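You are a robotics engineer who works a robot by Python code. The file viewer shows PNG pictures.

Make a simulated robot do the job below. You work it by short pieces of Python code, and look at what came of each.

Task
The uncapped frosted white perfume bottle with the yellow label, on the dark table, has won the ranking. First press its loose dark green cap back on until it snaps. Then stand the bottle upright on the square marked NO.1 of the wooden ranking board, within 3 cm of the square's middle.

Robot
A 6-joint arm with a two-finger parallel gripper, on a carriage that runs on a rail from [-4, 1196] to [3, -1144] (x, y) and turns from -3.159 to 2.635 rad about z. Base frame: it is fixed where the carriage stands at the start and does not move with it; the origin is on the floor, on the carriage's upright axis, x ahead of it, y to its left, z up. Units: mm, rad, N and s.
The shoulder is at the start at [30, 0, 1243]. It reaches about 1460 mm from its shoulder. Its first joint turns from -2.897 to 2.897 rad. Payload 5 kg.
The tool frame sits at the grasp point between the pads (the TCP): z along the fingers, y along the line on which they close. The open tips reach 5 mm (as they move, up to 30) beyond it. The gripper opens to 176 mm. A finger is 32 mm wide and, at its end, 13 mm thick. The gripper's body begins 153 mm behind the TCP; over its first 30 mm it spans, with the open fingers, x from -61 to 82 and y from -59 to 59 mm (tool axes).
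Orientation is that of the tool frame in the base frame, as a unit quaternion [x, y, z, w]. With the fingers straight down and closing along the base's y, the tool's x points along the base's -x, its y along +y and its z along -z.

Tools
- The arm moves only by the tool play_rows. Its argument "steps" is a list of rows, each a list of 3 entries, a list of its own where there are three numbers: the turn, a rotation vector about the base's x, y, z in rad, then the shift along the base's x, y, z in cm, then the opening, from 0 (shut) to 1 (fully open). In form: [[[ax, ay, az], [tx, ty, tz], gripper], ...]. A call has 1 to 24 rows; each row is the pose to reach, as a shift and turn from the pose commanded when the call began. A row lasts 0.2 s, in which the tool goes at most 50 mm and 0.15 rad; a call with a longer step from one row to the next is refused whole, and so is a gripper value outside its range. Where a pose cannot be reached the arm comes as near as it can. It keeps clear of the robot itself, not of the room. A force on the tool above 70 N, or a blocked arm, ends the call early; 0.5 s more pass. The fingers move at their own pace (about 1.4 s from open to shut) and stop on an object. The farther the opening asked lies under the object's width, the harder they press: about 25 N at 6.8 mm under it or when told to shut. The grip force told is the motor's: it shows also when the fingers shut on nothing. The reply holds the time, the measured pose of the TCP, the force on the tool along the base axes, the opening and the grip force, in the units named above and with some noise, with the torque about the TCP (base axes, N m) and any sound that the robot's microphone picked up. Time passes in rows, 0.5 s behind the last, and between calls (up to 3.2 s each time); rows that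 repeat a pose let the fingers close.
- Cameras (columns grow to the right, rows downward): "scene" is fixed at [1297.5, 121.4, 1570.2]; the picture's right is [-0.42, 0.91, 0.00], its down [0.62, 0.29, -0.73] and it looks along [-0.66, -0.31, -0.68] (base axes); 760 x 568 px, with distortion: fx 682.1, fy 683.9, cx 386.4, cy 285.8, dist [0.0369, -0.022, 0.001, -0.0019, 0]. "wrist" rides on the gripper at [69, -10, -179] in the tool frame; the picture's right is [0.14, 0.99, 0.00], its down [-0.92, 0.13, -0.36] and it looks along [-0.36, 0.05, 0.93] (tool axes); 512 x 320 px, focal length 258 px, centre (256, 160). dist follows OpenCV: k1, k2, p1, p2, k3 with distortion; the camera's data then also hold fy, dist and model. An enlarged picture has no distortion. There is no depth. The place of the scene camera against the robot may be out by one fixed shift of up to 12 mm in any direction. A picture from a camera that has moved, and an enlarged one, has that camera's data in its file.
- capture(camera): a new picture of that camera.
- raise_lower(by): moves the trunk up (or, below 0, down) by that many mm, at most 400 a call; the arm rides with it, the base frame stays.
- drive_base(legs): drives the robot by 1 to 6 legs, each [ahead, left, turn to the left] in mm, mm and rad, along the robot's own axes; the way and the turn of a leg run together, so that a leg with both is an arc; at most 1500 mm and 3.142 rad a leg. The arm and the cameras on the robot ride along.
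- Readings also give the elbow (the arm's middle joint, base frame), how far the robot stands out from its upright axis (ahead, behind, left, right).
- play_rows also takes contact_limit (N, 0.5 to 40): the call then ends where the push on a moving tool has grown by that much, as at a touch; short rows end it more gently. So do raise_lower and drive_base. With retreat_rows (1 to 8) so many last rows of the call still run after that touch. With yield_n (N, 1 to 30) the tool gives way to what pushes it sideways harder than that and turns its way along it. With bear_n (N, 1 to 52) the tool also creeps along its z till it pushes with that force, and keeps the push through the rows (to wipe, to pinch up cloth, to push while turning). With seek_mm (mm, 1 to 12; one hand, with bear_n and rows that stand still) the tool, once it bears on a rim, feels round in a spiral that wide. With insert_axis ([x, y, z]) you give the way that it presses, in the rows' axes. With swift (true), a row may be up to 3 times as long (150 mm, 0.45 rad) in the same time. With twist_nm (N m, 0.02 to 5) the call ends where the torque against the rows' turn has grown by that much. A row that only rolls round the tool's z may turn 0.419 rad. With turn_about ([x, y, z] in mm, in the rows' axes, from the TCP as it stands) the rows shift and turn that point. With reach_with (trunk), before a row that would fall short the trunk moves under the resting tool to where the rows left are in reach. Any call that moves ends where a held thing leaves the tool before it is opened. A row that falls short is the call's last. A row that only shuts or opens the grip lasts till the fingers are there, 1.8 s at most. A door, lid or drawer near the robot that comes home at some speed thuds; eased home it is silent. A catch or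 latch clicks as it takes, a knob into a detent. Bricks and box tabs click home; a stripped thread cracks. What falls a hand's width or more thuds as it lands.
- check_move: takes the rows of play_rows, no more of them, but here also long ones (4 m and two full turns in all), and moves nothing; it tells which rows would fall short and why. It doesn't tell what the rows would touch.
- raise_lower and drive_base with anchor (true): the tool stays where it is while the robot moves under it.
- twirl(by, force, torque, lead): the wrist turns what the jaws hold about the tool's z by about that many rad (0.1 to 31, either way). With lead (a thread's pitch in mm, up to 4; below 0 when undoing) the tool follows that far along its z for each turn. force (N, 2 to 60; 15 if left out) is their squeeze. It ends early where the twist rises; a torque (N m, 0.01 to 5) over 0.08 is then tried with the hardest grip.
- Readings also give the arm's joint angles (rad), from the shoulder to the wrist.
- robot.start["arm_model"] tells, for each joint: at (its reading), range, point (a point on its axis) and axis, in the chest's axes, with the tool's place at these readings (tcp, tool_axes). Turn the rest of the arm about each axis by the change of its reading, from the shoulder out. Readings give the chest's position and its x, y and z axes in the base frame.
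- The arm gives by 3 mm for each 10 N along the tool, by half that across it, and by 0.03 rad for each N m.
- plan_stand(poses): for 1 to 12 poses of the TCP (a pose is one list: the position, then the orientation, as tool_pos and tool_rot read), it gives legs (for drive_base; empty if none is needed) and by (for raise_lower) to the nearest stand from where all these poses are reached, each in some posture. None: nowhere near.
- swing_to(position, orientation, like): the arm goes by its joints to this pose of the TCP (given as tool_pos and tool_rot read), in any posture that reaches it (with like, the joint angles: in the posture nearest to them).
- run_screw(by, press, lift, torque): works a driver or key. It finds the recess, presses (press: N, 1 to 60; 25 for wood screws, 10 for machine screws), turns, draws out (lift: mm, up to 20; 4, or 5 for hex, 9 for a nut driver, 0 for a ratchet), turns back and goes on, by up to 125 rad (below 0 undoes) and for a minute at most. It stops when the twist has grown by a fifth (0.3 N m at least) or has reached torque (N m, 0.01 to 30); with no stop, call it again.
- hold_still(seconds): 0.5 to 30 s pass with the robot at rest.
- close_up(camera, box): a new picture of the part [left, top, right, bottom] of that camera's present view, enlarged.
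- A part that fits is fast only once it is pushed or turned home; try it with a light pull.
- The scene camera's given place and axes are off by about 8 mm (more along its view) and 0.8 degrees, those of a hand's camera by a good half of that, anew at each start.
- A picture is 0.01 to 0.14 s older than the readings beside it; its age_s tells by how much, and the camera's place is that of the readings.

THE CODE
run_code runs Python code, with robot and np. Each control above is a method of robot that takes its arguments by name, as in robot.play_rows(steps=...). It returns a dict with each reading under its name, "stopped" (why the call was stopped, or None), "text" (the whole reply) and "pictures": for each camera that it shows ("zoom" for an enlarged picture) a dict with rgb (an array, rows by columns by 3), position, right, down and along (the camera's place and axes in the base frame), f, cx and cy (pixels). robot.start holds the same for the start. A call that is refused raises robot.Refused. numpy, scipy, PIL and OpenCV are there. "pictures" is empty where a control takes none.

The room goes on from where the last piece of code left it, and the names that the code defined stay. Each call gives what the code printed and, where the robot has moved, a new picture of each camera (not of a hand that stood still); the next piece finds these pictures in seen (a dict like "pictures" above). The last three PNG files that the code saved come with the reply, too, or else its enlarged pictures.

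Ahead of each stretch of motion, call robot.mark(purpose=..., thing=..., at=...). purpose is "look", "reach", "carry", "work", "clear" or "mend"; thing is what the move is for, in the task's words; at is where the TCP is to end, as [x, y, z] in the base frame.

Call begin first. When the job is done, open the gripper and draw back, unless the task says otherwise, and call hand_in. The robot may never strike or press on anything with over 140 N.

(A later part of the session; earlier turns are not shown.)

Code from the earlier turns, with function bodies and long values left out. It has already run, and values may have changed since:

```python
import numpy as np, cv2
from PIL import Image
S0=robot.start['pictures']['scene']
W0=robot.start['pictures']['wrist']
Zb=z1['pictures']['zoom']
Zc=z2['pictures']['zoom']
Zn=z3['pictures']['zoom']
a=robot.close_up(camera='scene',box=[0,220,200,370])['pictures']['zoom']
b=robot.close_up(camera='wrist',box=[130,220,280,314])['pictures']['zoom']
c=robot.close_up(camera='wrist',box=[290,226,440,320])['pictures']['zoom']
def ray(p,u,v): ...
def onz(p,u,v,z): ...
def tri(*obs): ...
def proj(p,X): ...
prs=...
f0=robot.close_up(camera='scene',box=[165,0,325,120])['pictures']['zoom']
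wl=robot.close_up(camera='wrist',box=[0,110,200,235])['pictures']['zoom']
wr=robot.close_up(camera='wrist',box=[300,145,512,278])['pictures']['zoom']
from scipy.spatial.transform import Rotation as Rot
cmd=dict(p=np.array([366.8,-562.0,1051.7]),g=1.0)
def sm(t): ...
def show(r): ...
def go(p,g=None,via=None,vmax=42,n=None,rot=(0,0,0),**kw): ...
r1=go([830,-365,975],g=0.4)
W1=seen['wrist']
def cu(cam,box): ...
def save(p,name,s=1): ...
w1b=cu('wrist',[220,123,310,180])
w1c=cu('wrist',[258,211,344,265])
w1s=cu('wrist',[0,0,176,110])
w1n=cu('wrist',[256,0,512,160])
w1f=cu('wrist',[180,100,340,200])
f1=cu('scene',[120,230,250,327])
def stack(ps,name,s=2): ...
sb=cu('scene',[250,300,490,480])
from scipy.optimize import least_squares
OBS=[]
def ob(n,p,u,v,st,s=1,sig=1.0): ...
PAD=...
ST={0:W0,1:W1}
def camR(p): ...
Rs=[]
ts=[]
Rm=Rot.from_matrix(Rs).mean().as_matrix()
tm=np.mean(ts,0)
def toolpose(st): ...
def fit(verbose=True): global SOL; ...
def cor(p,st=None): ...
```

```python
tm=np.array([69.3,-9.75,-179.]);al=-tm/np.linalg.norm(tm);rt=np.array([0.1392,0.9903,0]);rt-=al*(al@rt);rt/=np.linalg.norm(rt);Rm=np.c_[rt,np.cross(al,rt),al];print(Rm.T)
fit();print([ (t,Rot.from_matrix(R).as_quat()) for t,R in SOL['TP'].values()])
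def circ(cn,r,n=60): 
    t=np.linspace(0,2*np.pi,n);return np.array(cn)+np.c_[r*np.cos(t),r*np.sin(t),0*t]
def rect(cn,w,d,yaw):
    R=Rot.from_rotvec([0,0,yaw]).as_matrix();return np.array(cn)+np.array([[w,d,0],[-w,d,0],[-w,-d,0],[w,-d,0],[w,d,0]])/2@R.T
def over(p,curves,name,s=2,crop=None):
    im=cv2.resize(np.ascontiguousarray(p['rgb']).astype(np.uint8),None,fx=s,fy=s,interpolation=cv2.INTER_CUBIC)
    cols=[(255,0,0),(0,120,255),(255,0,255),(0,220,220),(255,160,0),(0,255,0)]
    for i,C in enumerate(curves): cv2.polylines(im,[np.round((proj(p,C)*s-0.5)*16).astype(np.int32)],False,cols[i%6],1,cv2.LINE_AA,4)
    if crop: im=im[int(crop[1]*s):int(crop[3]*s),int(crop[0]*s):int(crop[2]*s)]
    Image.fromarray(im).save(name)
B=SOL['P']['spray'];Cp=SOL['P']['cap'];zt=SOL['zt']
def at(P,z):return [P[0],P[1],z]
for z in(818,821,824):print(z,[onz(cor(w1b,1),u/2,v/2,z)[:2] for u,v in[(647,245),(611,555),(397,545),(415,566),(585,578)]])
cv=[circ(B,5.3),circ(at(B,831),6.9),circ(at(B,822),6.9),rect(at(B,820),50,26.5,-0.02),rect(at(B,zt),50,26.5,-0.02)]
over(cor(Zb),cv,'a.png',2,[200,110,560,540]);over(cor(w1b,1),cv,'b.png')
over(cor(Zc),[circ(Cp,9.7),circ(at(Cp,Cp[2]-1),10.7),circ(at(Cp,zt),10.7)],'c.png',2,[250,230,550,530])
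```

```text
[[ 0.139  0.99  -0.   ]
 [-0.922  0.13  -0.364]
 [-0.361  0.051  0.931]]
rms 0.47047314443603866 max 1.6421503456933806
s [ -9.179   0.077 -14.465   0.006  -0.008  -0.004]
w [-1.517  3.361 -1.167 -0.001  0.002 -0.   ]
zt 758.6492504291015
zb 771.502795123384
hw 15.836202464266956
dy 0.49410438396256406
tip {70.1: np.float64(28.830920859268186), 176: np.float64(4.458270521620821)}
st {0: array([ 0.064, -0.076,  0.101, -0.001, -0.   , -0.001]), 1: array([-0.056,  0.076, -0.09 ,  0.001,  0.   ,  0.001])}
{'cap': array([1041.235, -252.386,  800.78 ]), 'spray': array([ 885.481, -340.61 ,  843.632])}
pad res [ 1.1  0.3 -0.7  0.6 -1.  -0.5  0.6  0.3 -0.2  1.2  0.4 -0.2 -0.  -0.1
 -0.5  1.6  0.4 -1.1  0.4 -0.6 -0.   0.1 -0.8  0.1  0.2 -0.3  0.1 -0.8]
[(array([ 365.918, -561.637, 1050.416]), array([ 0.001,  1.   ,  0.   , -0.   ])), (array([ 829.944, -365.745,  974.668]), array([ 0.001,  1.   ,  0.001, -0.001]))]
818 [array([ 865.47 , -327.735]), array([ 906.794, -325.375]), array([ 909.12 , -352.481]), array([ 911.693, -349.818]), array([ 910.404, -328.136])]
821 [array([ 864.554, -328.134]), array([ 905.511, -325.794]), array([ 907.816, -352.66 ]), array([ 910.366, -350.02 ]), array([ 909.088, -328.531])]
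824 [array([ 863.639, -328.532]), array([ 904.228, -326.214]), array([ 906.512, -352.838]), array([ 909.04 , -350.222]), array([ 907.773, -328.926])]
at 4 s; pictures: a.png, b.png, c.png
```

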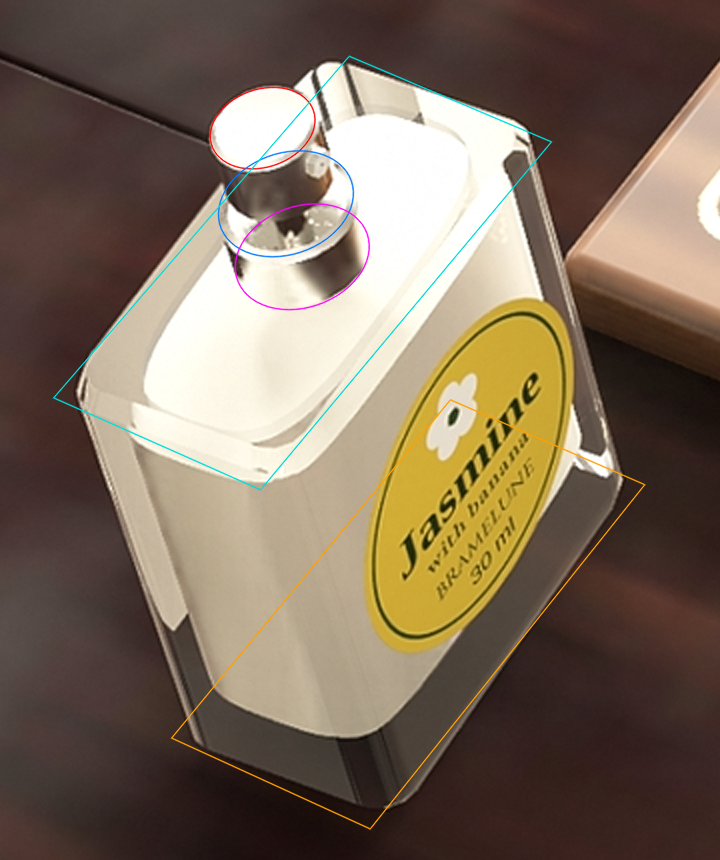

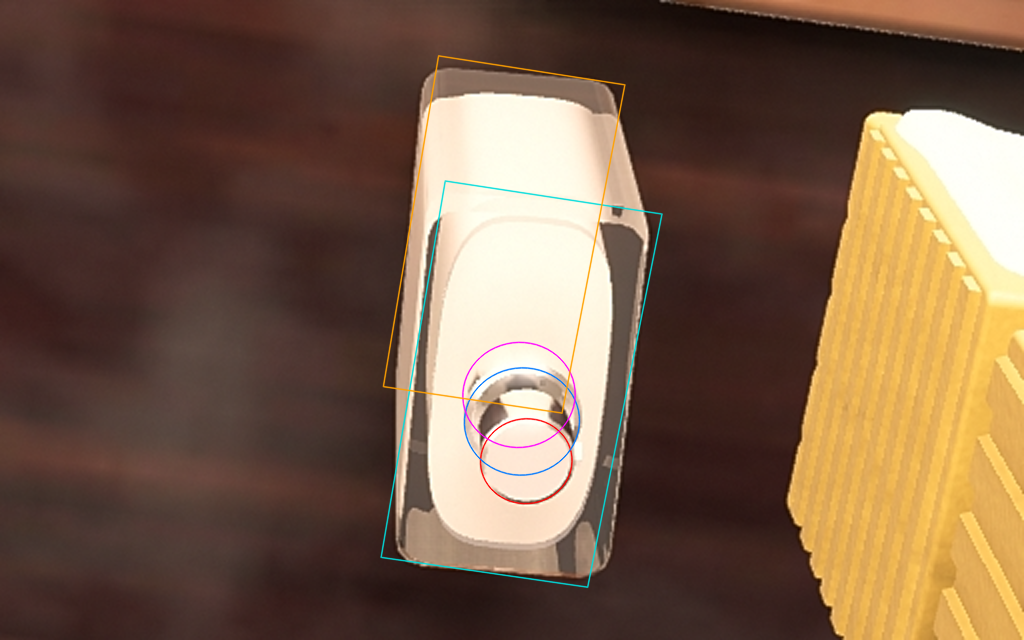

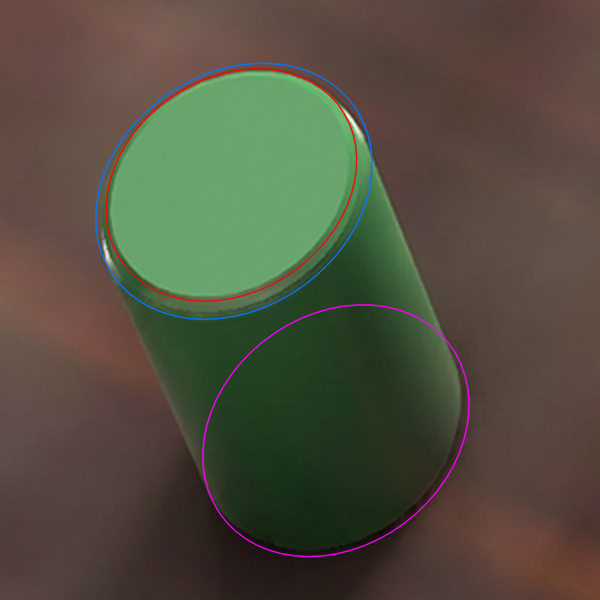

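```python
print([onz(cor(W1,1),u,v,zt) for u,v in[(213,258),(247,263),(270,264)]])
robot.mark(purpose='reach',thing='dark green cap',at=[1041.5,-252.3,850])
r2=go([1041.5,-252.3,850],g=0.25,via=[[1035,-256,965]],rot=(0,0,0.055))
```

```text
[array([1125.82 , -403.876,  758.649]), array([1129.154, -337.463,  758.649]), array([1125.598, -292.743,  758.649])]
{'stopped': None, 'time_s': 6.9, 'tool_pos': [1041.2, -250.4, 850.3], 'tool_rot': [-0.028, 1.0, -0.001, -0.003], 'force': [-0.2, 0.6, -1.2], 'torque': [0.0, 0.03, 0.0], 'gripper_width': 46.1, 'grasp_force': 0.1}
["joints allow a turn about the tool's z of: [3.316, -2.618]"]
at 7 s; pictures: scene, wrist
```

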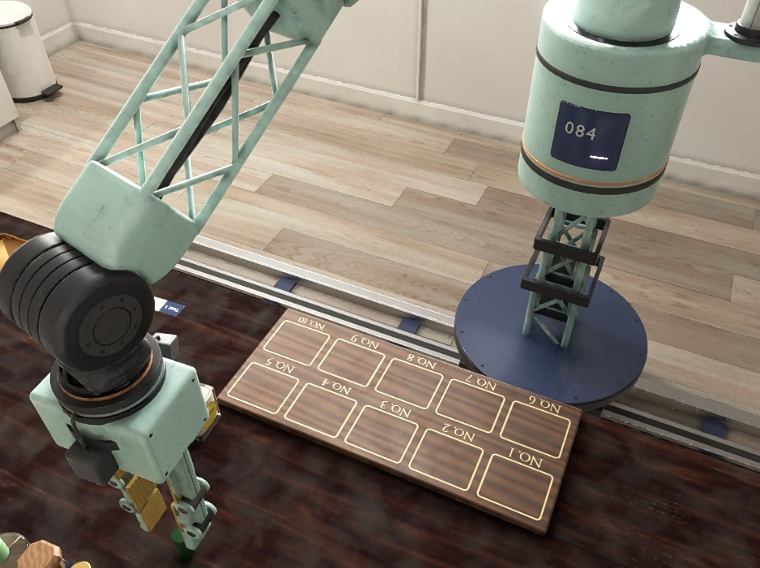

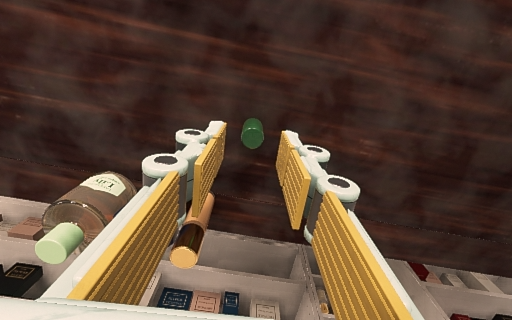

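```python
W2=seen['wrist'];w2=cu('wrist',[200,108,312,178]);f2=cu('scene',[120,478,240,568])
print(W2['position'],w2['position'],r2['joint angles'],r2['chest position'])
ST[2]=w2;t,R=toolpose(2);print(t,Rot.from_matrix(R).as_quat())
def padc(t,R,op,tip): return [np.array([t+R@np.array([sx*SOL['hw'],sy*(op/2+SOL['dy']),z]) for sx,z in[(1,tip-38),(1,tip),(-1,tip),(-1,tip-38)]]) for sy in(-1,1)]
cv=[circ(Cp,9.2),circ(at(Cp,zt),10.2)]+padc(t,R,46.1,30)
over(cor(w2,'new'),cv,'a.png');over(cor(f2),cv,'b.png',1.5)
```

```text
[ 975.  -265.3 1027.2] [ 975.  -265.3 1027.2] [0.243, 1.243, 0.0, 0.927, -0.002, 0.977, -0.298] [-0.1, -0.8, 1242.4]
[1042.47  -252.132  847.72 ] [-0.027  1.    -0.001 -0.003]
at 7 s; pictures: a.png, b.png
```

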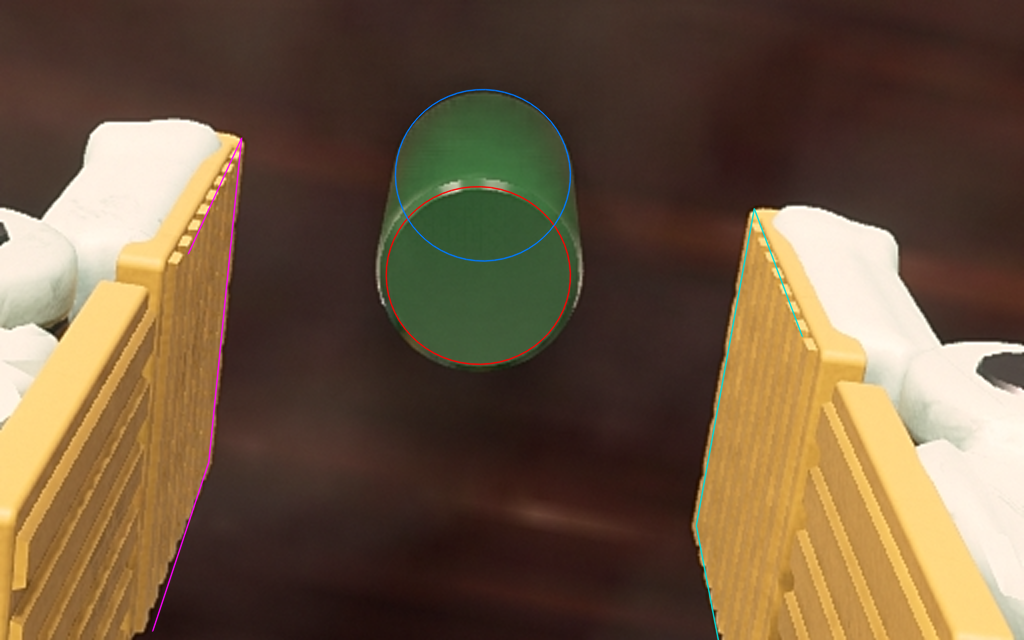

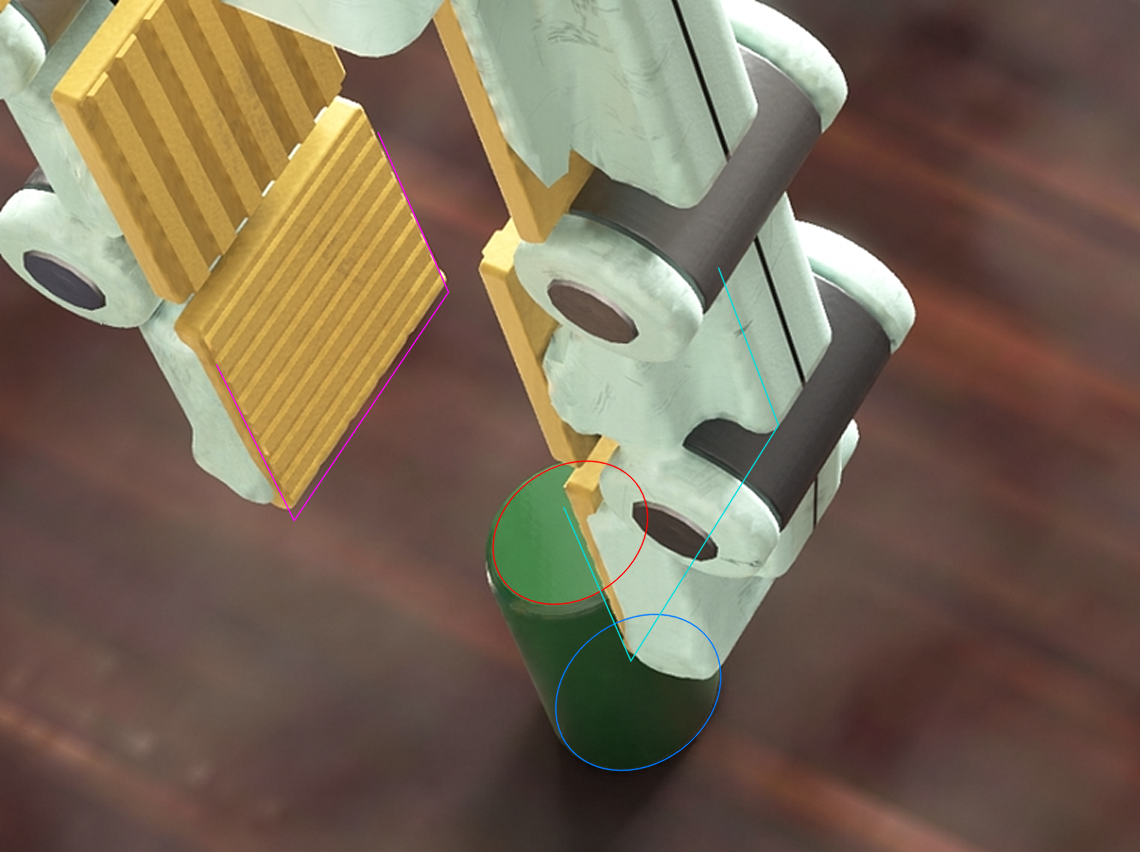

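```python
robot.mark(purpose='reach',thing='dark green cap',at=[1041,-252.4,802])
def rows_to(p,n,g):
    return [[[0,0,0],[float(x) for x in (np.array(p)-cmd['p'])*sm(i/n)/10],g] for i in range(1,n+1)]
p=np.array([1041,-252.4,802.])
rows=rows_to(p,4,0.25);rows+=[[[0,0,0],rows[-1][1],0.15],[[0,0,0],rows[-1][1],0.0]]
r3=robot.play_rows(steps=rows);cmd['p']=p;cmd['g']=0;show(r3)
w3=cu('wrist',[200,108,312,178]);f3=cu('scene',[130,478,250,568])
t3=w3['position']-camR(w3)@Rm.T@tm;R3=camR(w3)@Rm.T;print(t3,Rot.from_matrix(R3).as_quat())
cv=[circ(Cp,9.2),circ(at(Cp,zt),10.2)]+padc(t3,R3,r3['gripper_width'],30)
over(cor(w3,'new'),cv,'a.png');over(cor(f3),cv,'b.png',1.5)
```

```text
{'stopped': None, 'time_s': 9.0, 'tool_pos': [1041.4, -251.9, 802.1], 'tool_rot': [-0.028, 1.0, 0.0, -0.001], 'force': [-0.1, 0.1, 0.8], 'torque': [-0.01, 0.01, -0.02], 'gripper_width': 20.7, 'grasp_force': 24.5}
['mean force: [0.23, 0.18, -0.11]', "joints allow a turn about the tool's z of: [3.316, -2.618]"]
[1041.095 -252.111  800.474] [-0.027  1.     0.    -0.002]
at 9 s; pictures: scene, wrist, a.png, b.png
```

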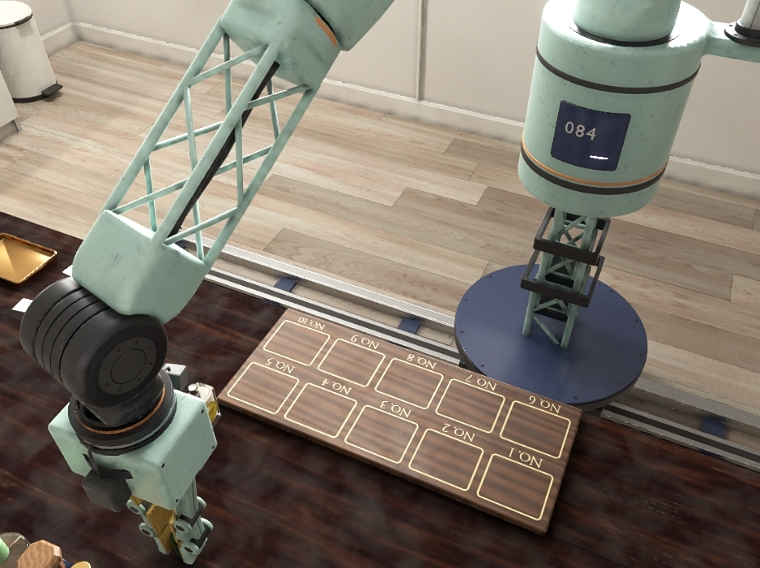

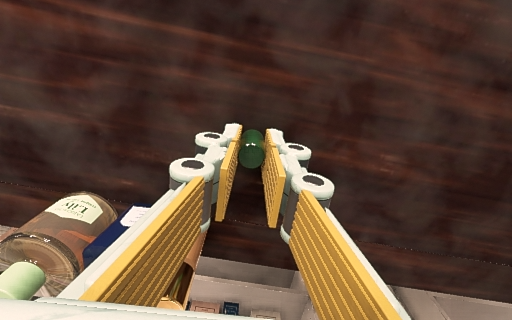

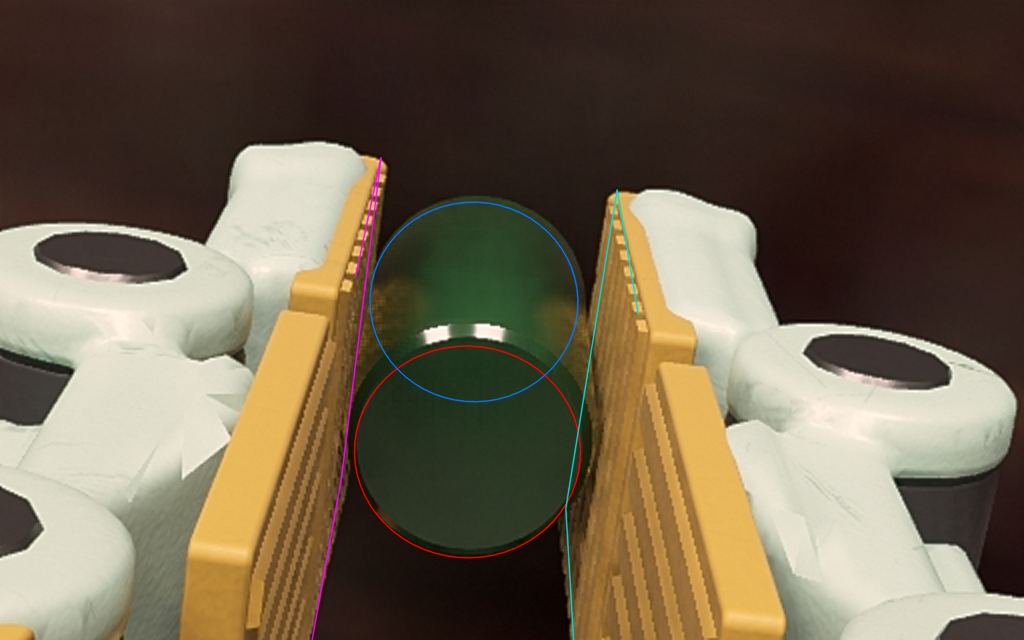

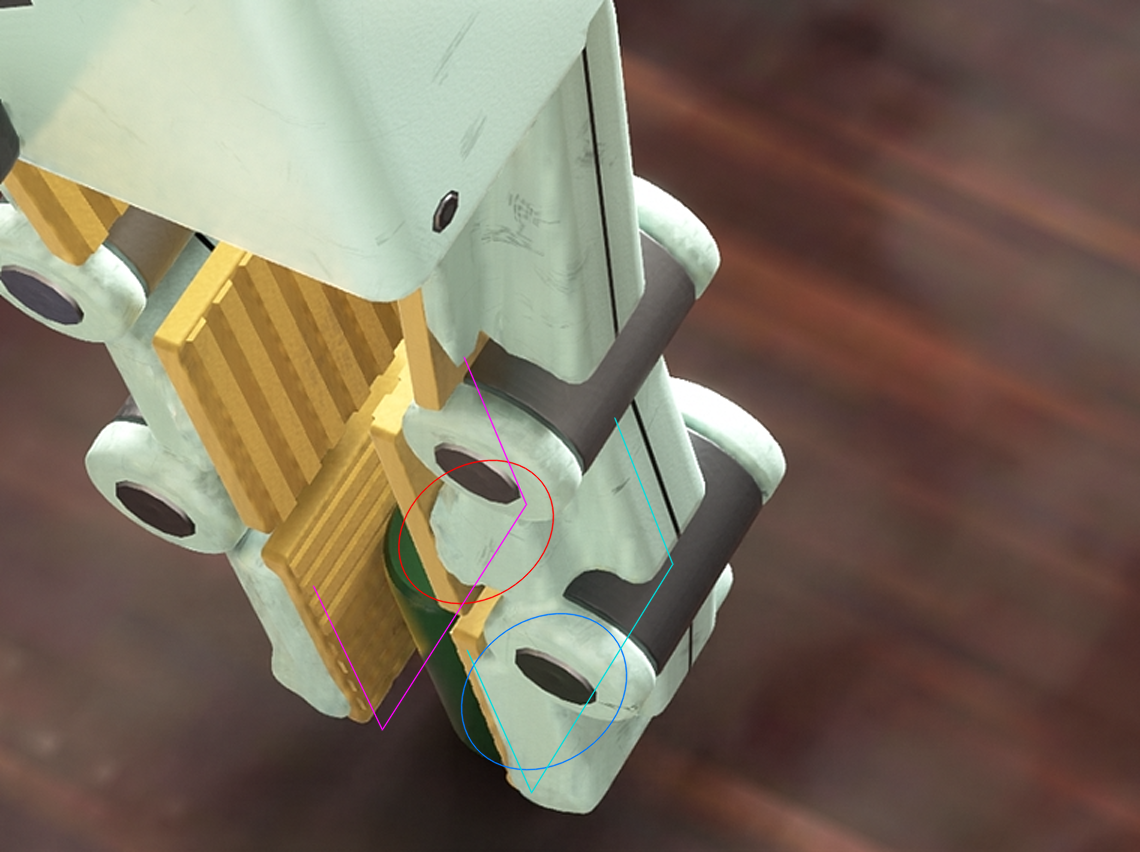

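```python
robot.mark(purpose='carry',thing='dark green cap',at=[885.7,-340.6,930])
r4=go([885.7,-340.6,930],via=[[1041,-252.4,930],[950,-304,950]])
w4=cu('wrist',[210,100,296,154]);w4b=cu('wrist',[200,108,312,178]);f4=cu('scene',[125,325,260,426])
t4=w4['position']-camR(w4)@Rm.T@tm;R4=camR(w4)@Rm.T;print(t4,Rot.from_matrix(R4).as_quat(),r4['joint angles'])
cv=[circ(B,5.3),circ(at(B,830),6.9),circ(t4+R4@[0,0,42],10.2),circ(t4,9.2)]+padc(t4,R4,19.7,29)
over(cor(w4,'new'),cv,'a.png');over(cor(f4),cv,'b.png',1.5);over(cor(w4b,'new'),cv,'c.png')
```

```text
{'stopped': None, 'time_s': 11.5, 'tool_pos': [885.5, -340.9, 931.6], 'tool_rot': [-0.028, 1.0, 0.001, -0.001], 'force': [-0.8, 0.4, -0.7], 'torque': [0.01, 0.0, 0.0], 'gripper_width': 20.7, 'grasp_force': 24.5}
["joints allow a turn about the tool's z of: [3.316, -2.443]"]
[ 886.093 -341.017  930.334] [-0.027  1.    -0.    -0.002] [0.38, 0.974, 0.0, 1.4, 0.002, 0.771, -0.436]
at 11 s; pictures: scene, wrist, a.png, b.png, c.png
```

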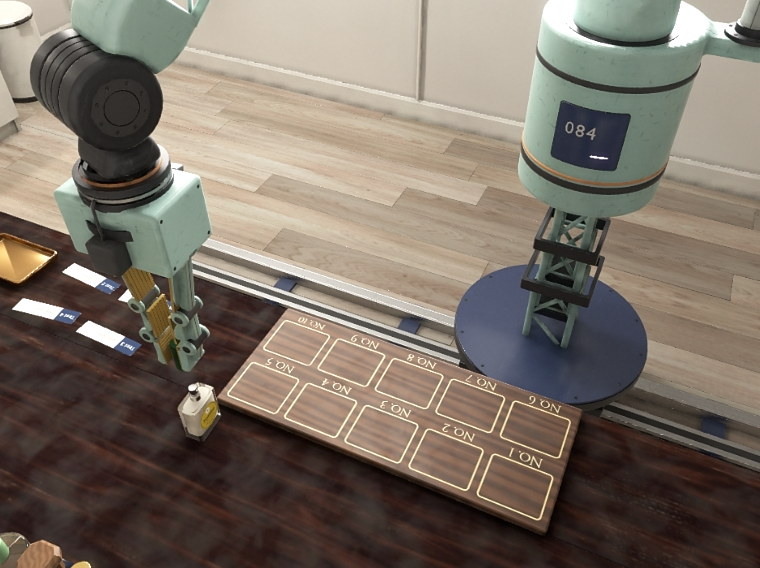

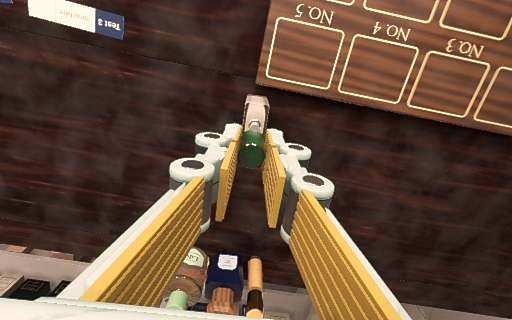

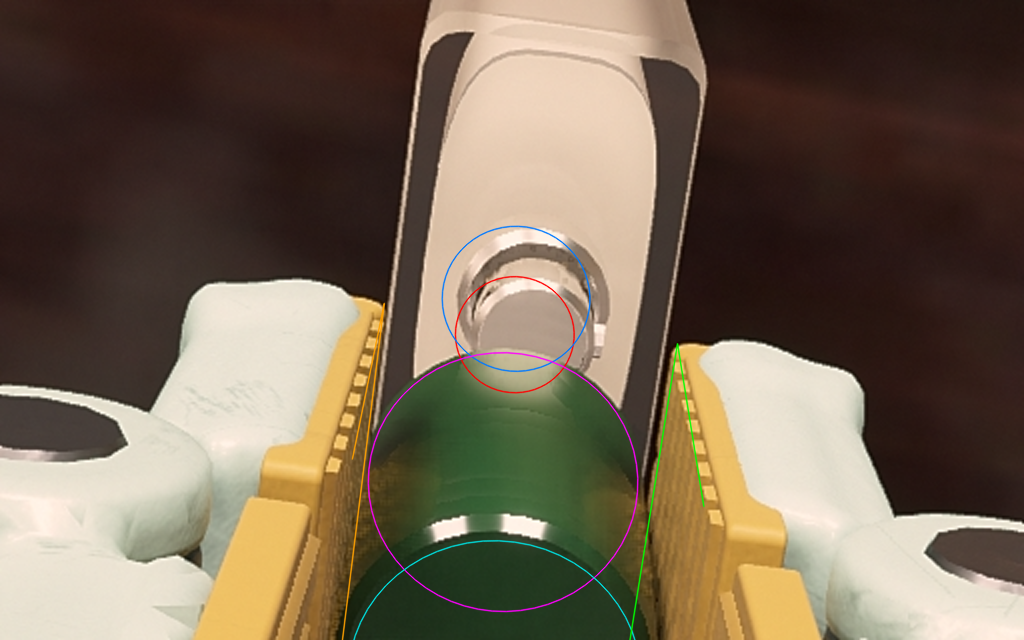

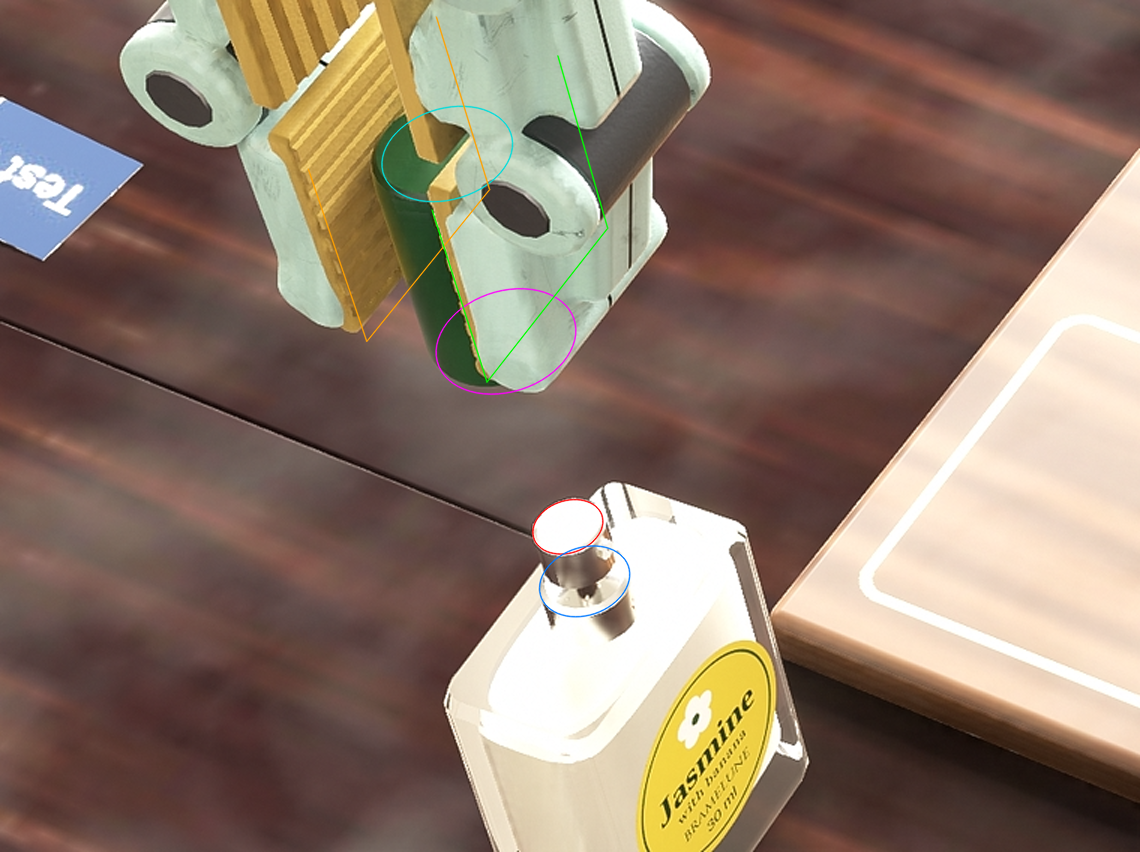

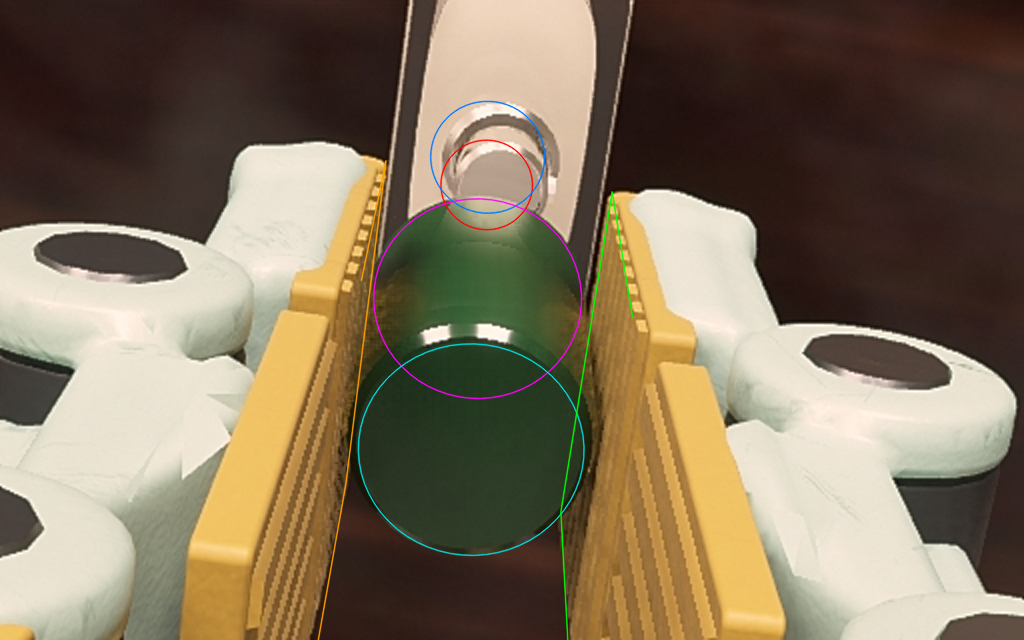

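```python
q=cor(w4,'new')
print('spray',onz(q,534/2,339/2,843.6)-t4,'collar',onz(q,534/2,299/2,830)-t4,'cap bottom',onz(q,504/2,480/2,t4[2]-42)-t4)
robot.mark(purpose='carry',thing='dark green cap',at=[885.4,-338.7,891])
r5=go([885.4,-338.7,891],n=4)
def look():
    w=cu('wrist',[205,100,301,160]);f=cu('scene',[140,355,260,445])
    R=camR(w)@Rm.T;t=w['position']-R@tm;print(t,Rot.from_matrix(R).as_quat());return w,f,t,R
w5,f5,t5,R5=look()
cv=[circ(at(B,848),10.3),circ(at(B,889),10.3)]
over(cor(f5),cv,'b.png',2,[130,0,560,400])
over(cor(w5,'new'),[circ(t5+R5@[0,0,42],10.2),circ(t5+R5@[0,0,60.5],6.9),rect(t5+R5@[0,0,72],48,27,0.055)],'a.png')
```

```text
spray [ -0.584   2.156 -86.734] collar [  -0.975    2.041 -100.334] cap bottom [ -0.495  -0.011 -42.   ]
{'stopped': None, 'time_s': 12.6, 'tool_pos': [886.3, -338.0, 890.3], 'tool_rot': [-0.028, 1.0, 0.0, -0.002], 'force': [-0.6, 0.4, -0.4], 'torque': [0.0, 0.04, 0.01], 'gripper_width': 20.7, 'grasp_force': 24.7}
["joints allow a turn about the tool's z of: [3.316, -2.443]"]
[ 885.986 -339.592  889.341] [-0.027  1.    -0.    -0.002]
at 13 s; pictures: scene, wrist, b.png, a.png
```

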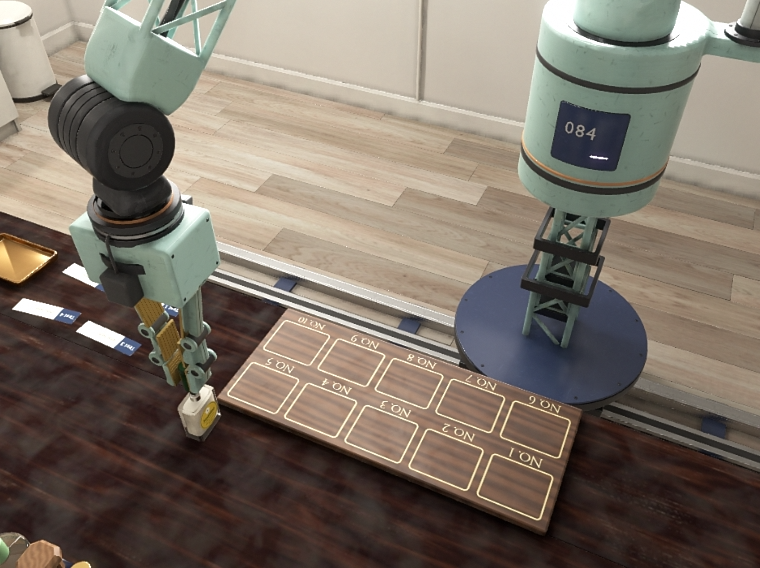

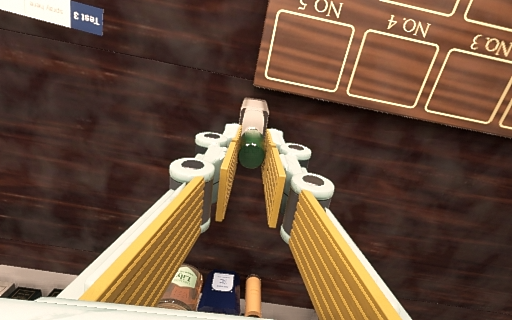

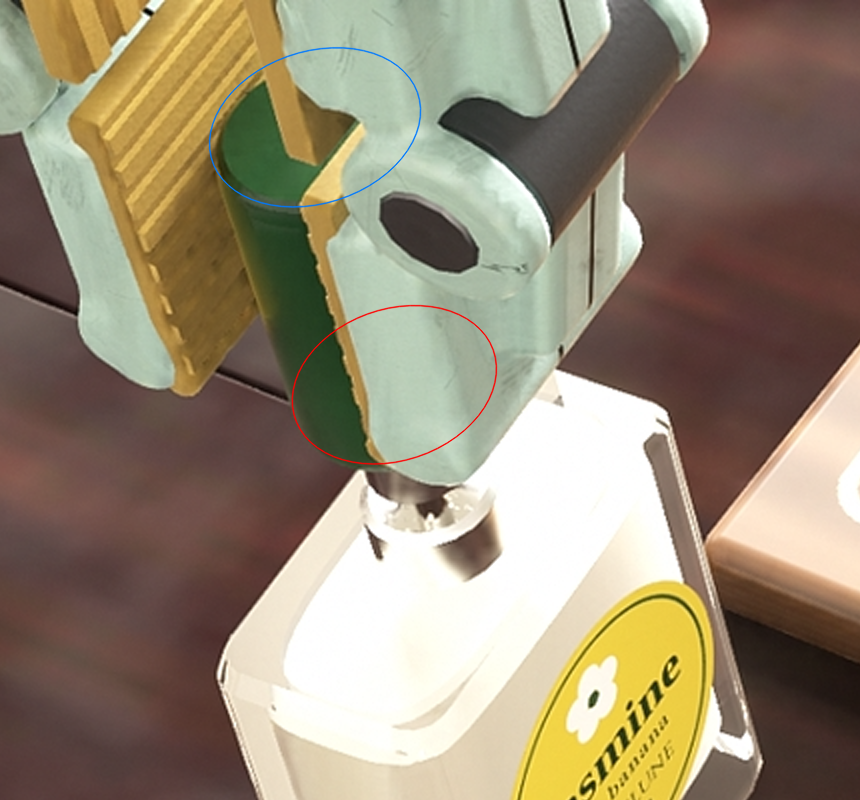

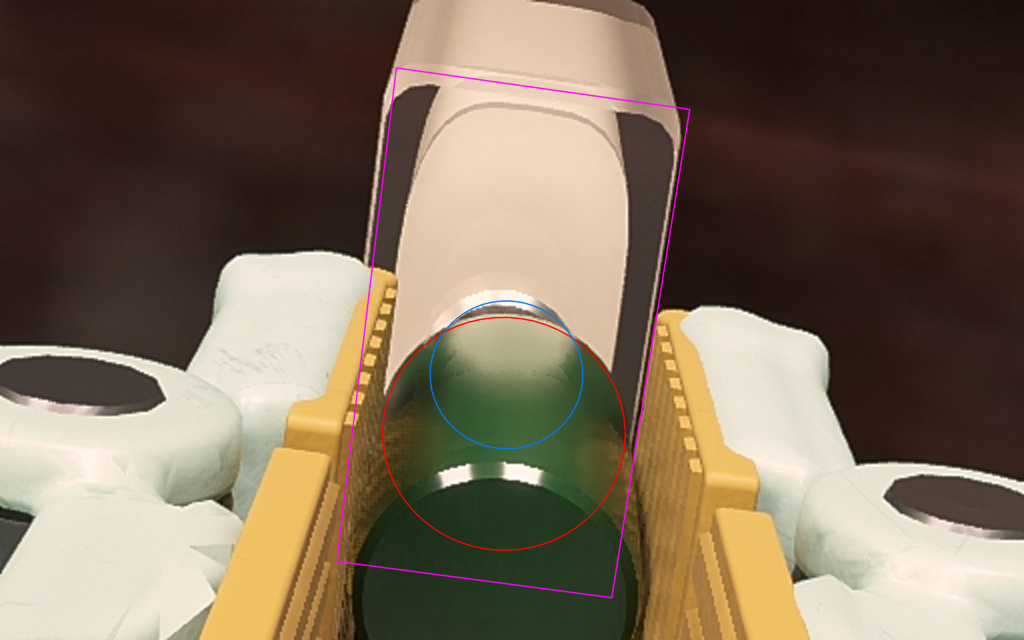

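```python
robot.mark(purpose='work',thing='dark green cap',at=[884.8,-339.2,864])
rows=[[[0,0,0],[-0.06,-0.05,-d/10],0] for d in (2,5,8,11,14,16,18,20,22,23.5,25,26,27)]
r6=robot.play_rows(steps=rows,contact_limit=5);show(r6)
w6,f6,t6,R6=look();save(f6,'b.png',1.5);save(w6,'a.png',2)
```

```text
{'stopped': "stopped in row 9: the force on the tool changed by as much as was asked; the commanded pose now lies on the row's line, as far along as the tool got", 'time_s': 14.9, 'tool_pos': [884.8, -340.0, 872.5], 'tool_rot': [-0.028, 1.0, 0.0, -0.001], 'force': [-0.3, -0.4, -1.5], 'torque': [-0.04, 0.03, 0.03], 'gripper_width': 20.7, 'grasp_force': 24.5}
["joints allow a turn about the tool's z of: [3.316, -2.443]", "stopped in row 9: the force on the tool changed by as much as was asked; the commanded pose now lies on the row's line, as far along as the tool got"]
[ 884.306 -339.     873.14 ] [-0.027  1.    -0.    -0.002]
at 15 s; pictures: scene, wrist, b.png, a.png
```

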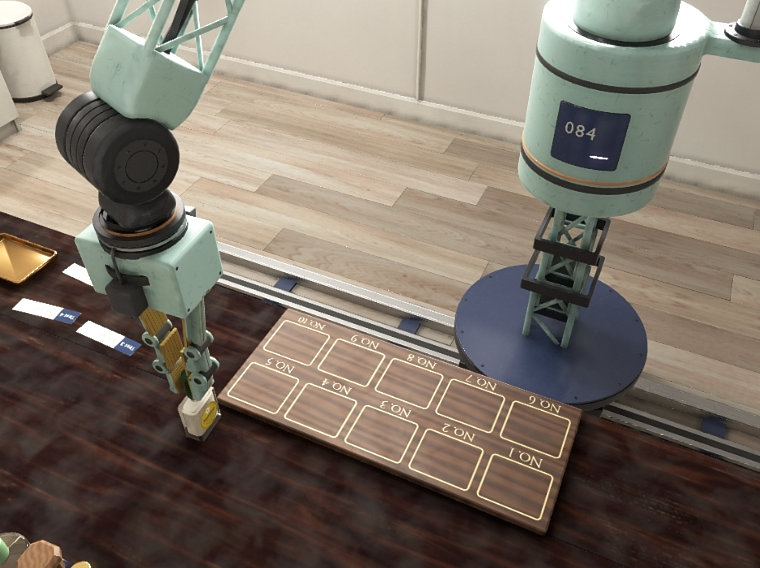

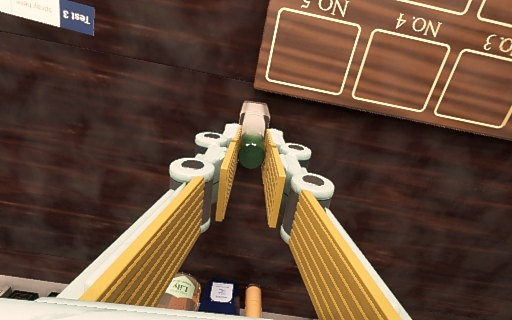

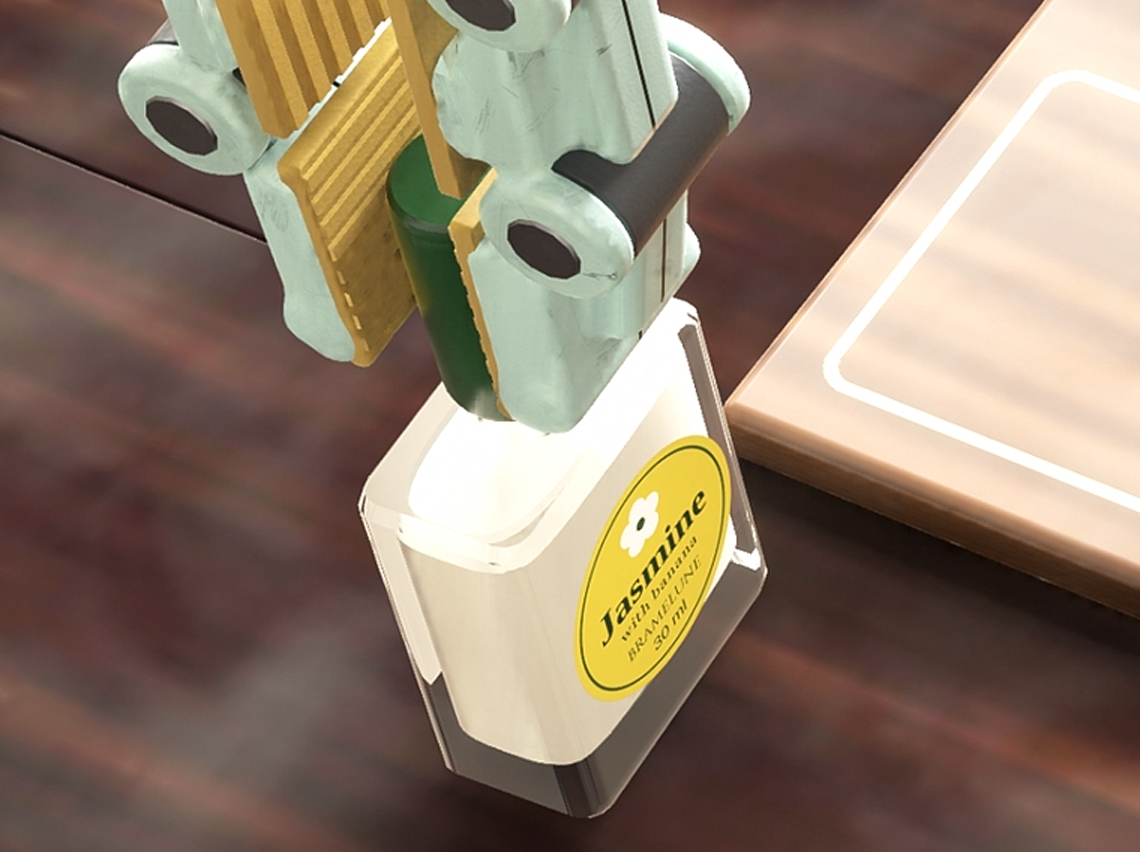

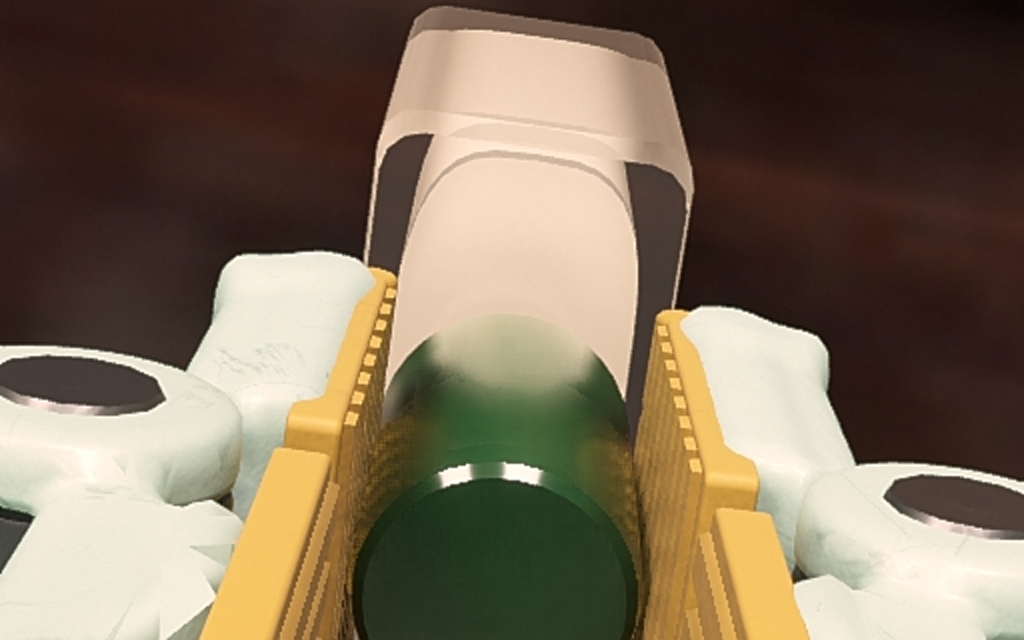

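```python
print(list(r4['pictures']),list(r5['pictures']))
def ortho(p,cn,z,half=32,s=14):
    g=(np.arange(2*half*s)+0.5)/s-half;Y,X=np.meshgrid(g,g)
    Rz=Rot.from_rotvec([0,0,0.055]).as_matrix()
    P=np.c_[X.ravel(),Y.ravel(),0*X.ravel()]@Rz.T+[cn[0],cn[1],z]
    uv=(proj(p,P)-0.5).astype(np.float32).reshape(len(g),len(g),2)
    im=cv2.remap(np.ascontiguousarray(p['rgb']).astype(np.uint8),uv[...,0],uv[...,1],cv2.INTER_CUBIC)
    m=half*s
    for d in(-13.5,0,13.5):cv2.line(im,(int(m+d*s),0),(int(m+d*s),2*m),(0,120,255),1)
    for d in(-24,0):cv2.line(im,(0,int(m+d*s)),(2*m,int(m+d*s)),(0,120,255),1)
    return im[:int(m*1.3),int(m-17*s):int(m+17*s)]
ims=[ortho(cor(w,'new'),t+R@[0.2,0,42],t[2]-(zc-819)) for w,t,R,zc in((w4,t4,R4,929.8),(w5,t5,R5,890.3),(w6,t6,R6,872.6))]
Image.fromarray(np.hstack(ims)).save('a.png')
Image.fromarray(np.hstack([ortho(cor(w4,'new'),t4+R4@[0.2,0,42],z+0.5) for z in(829.5,843.6)]+[ortho(cor(w6,'new'),t6+R6@[0.2,0,42],t6[2]-42.5)])).save('c.png')
over(cor(f6),[circ(at(B,829.5),10.3),circ(at(B,871),10.3),rect(at(B,zt),48,27,0.055)],'b.png',2,[130,50,560,560])
```

```text
[] []
at 15 s; pictures: a.png, c.png, b.png
```

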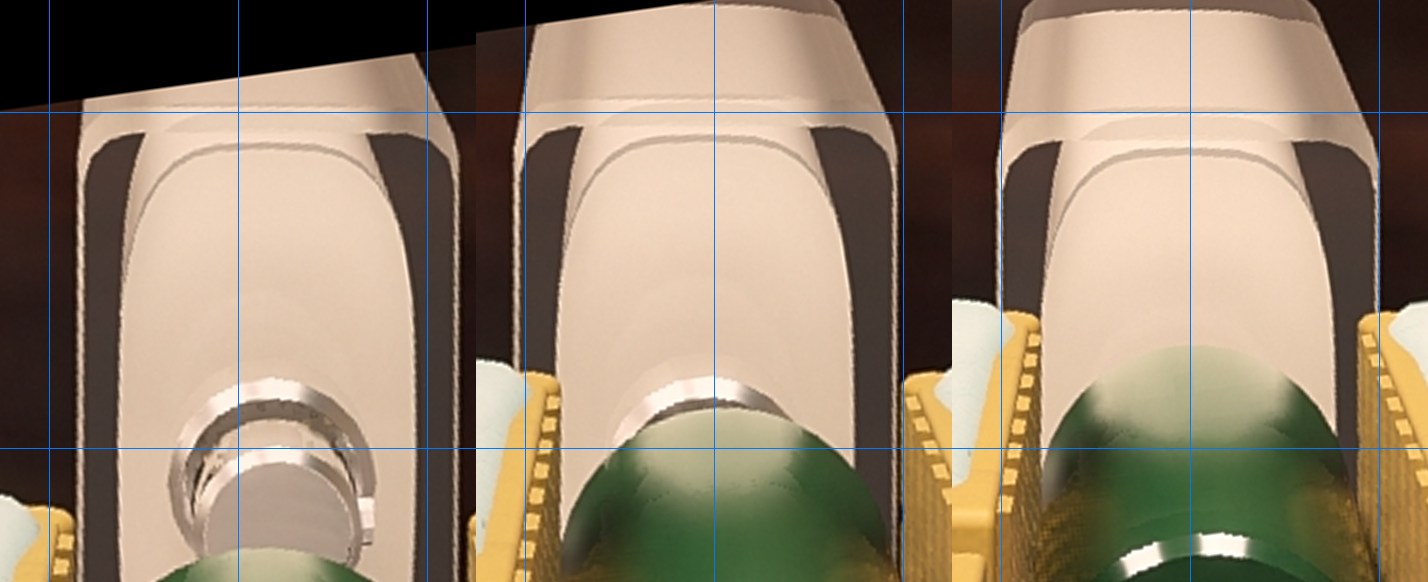

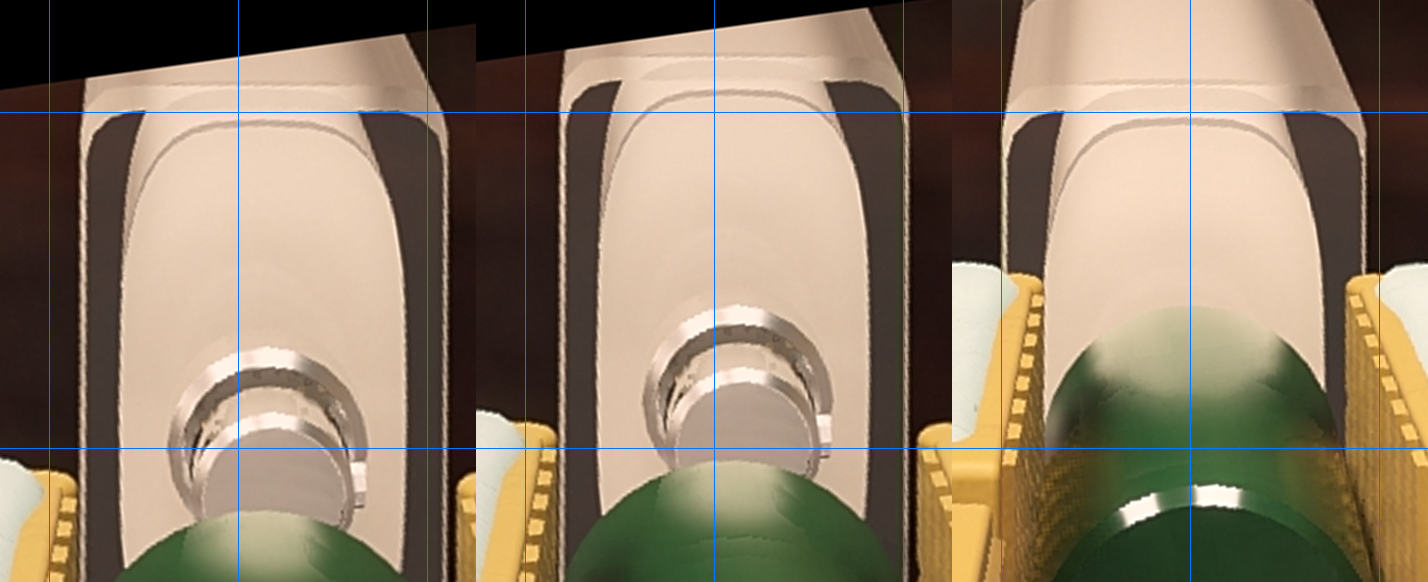

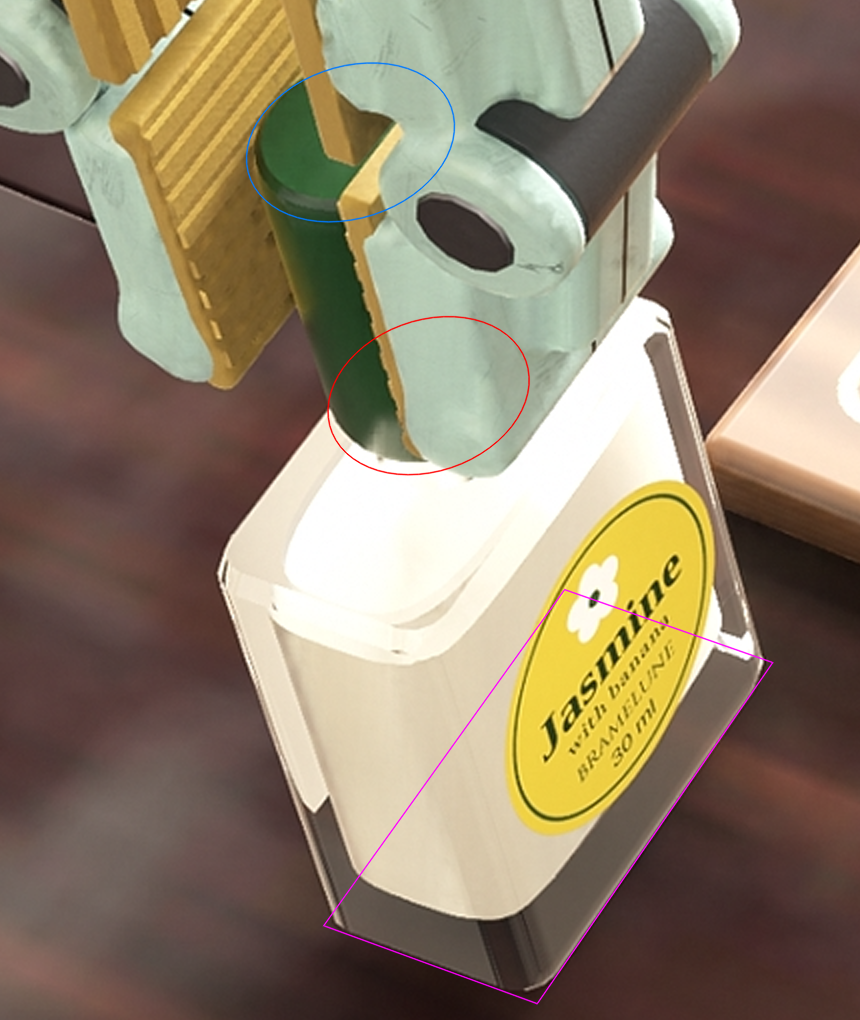

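```python
robot.mark(purpose='work',thing='dark green cap',at=[885,-339.2,863])
rows=[[[0,0,0],[0.03,0,-d/10],0] for d in np.arange(1.5,19.6,1.5)]
r7=robot.play_rows(steps=rows,contact_limit=28);show(r7)
w7,f7,t7,R7=look();save(f7,'b.png',1.5);save(w7,'a.png',2)
```

```text
{'stopped': None, 'time_s': 17.9, 'tool_pos': [886.1, -338.9, 860.8], 'tool_rot': [-0.028, 1.0, -0.001, 0.002], 'force': [-0.6, 0.0, 14.3], 'torque': [-0.01, -0.02, -0.03], 'gripper_width': 20.7, 'grasp_force': 24.1}
["joints allow a turn about the tool's z of: [3.316, -2.443]", 'heard: snap']
[ 886.061 -339.513  860.389] [-0.028  1.    -0.001  0.001]
at 18 s; pictures: scene, wrist, b.png, a.png
```

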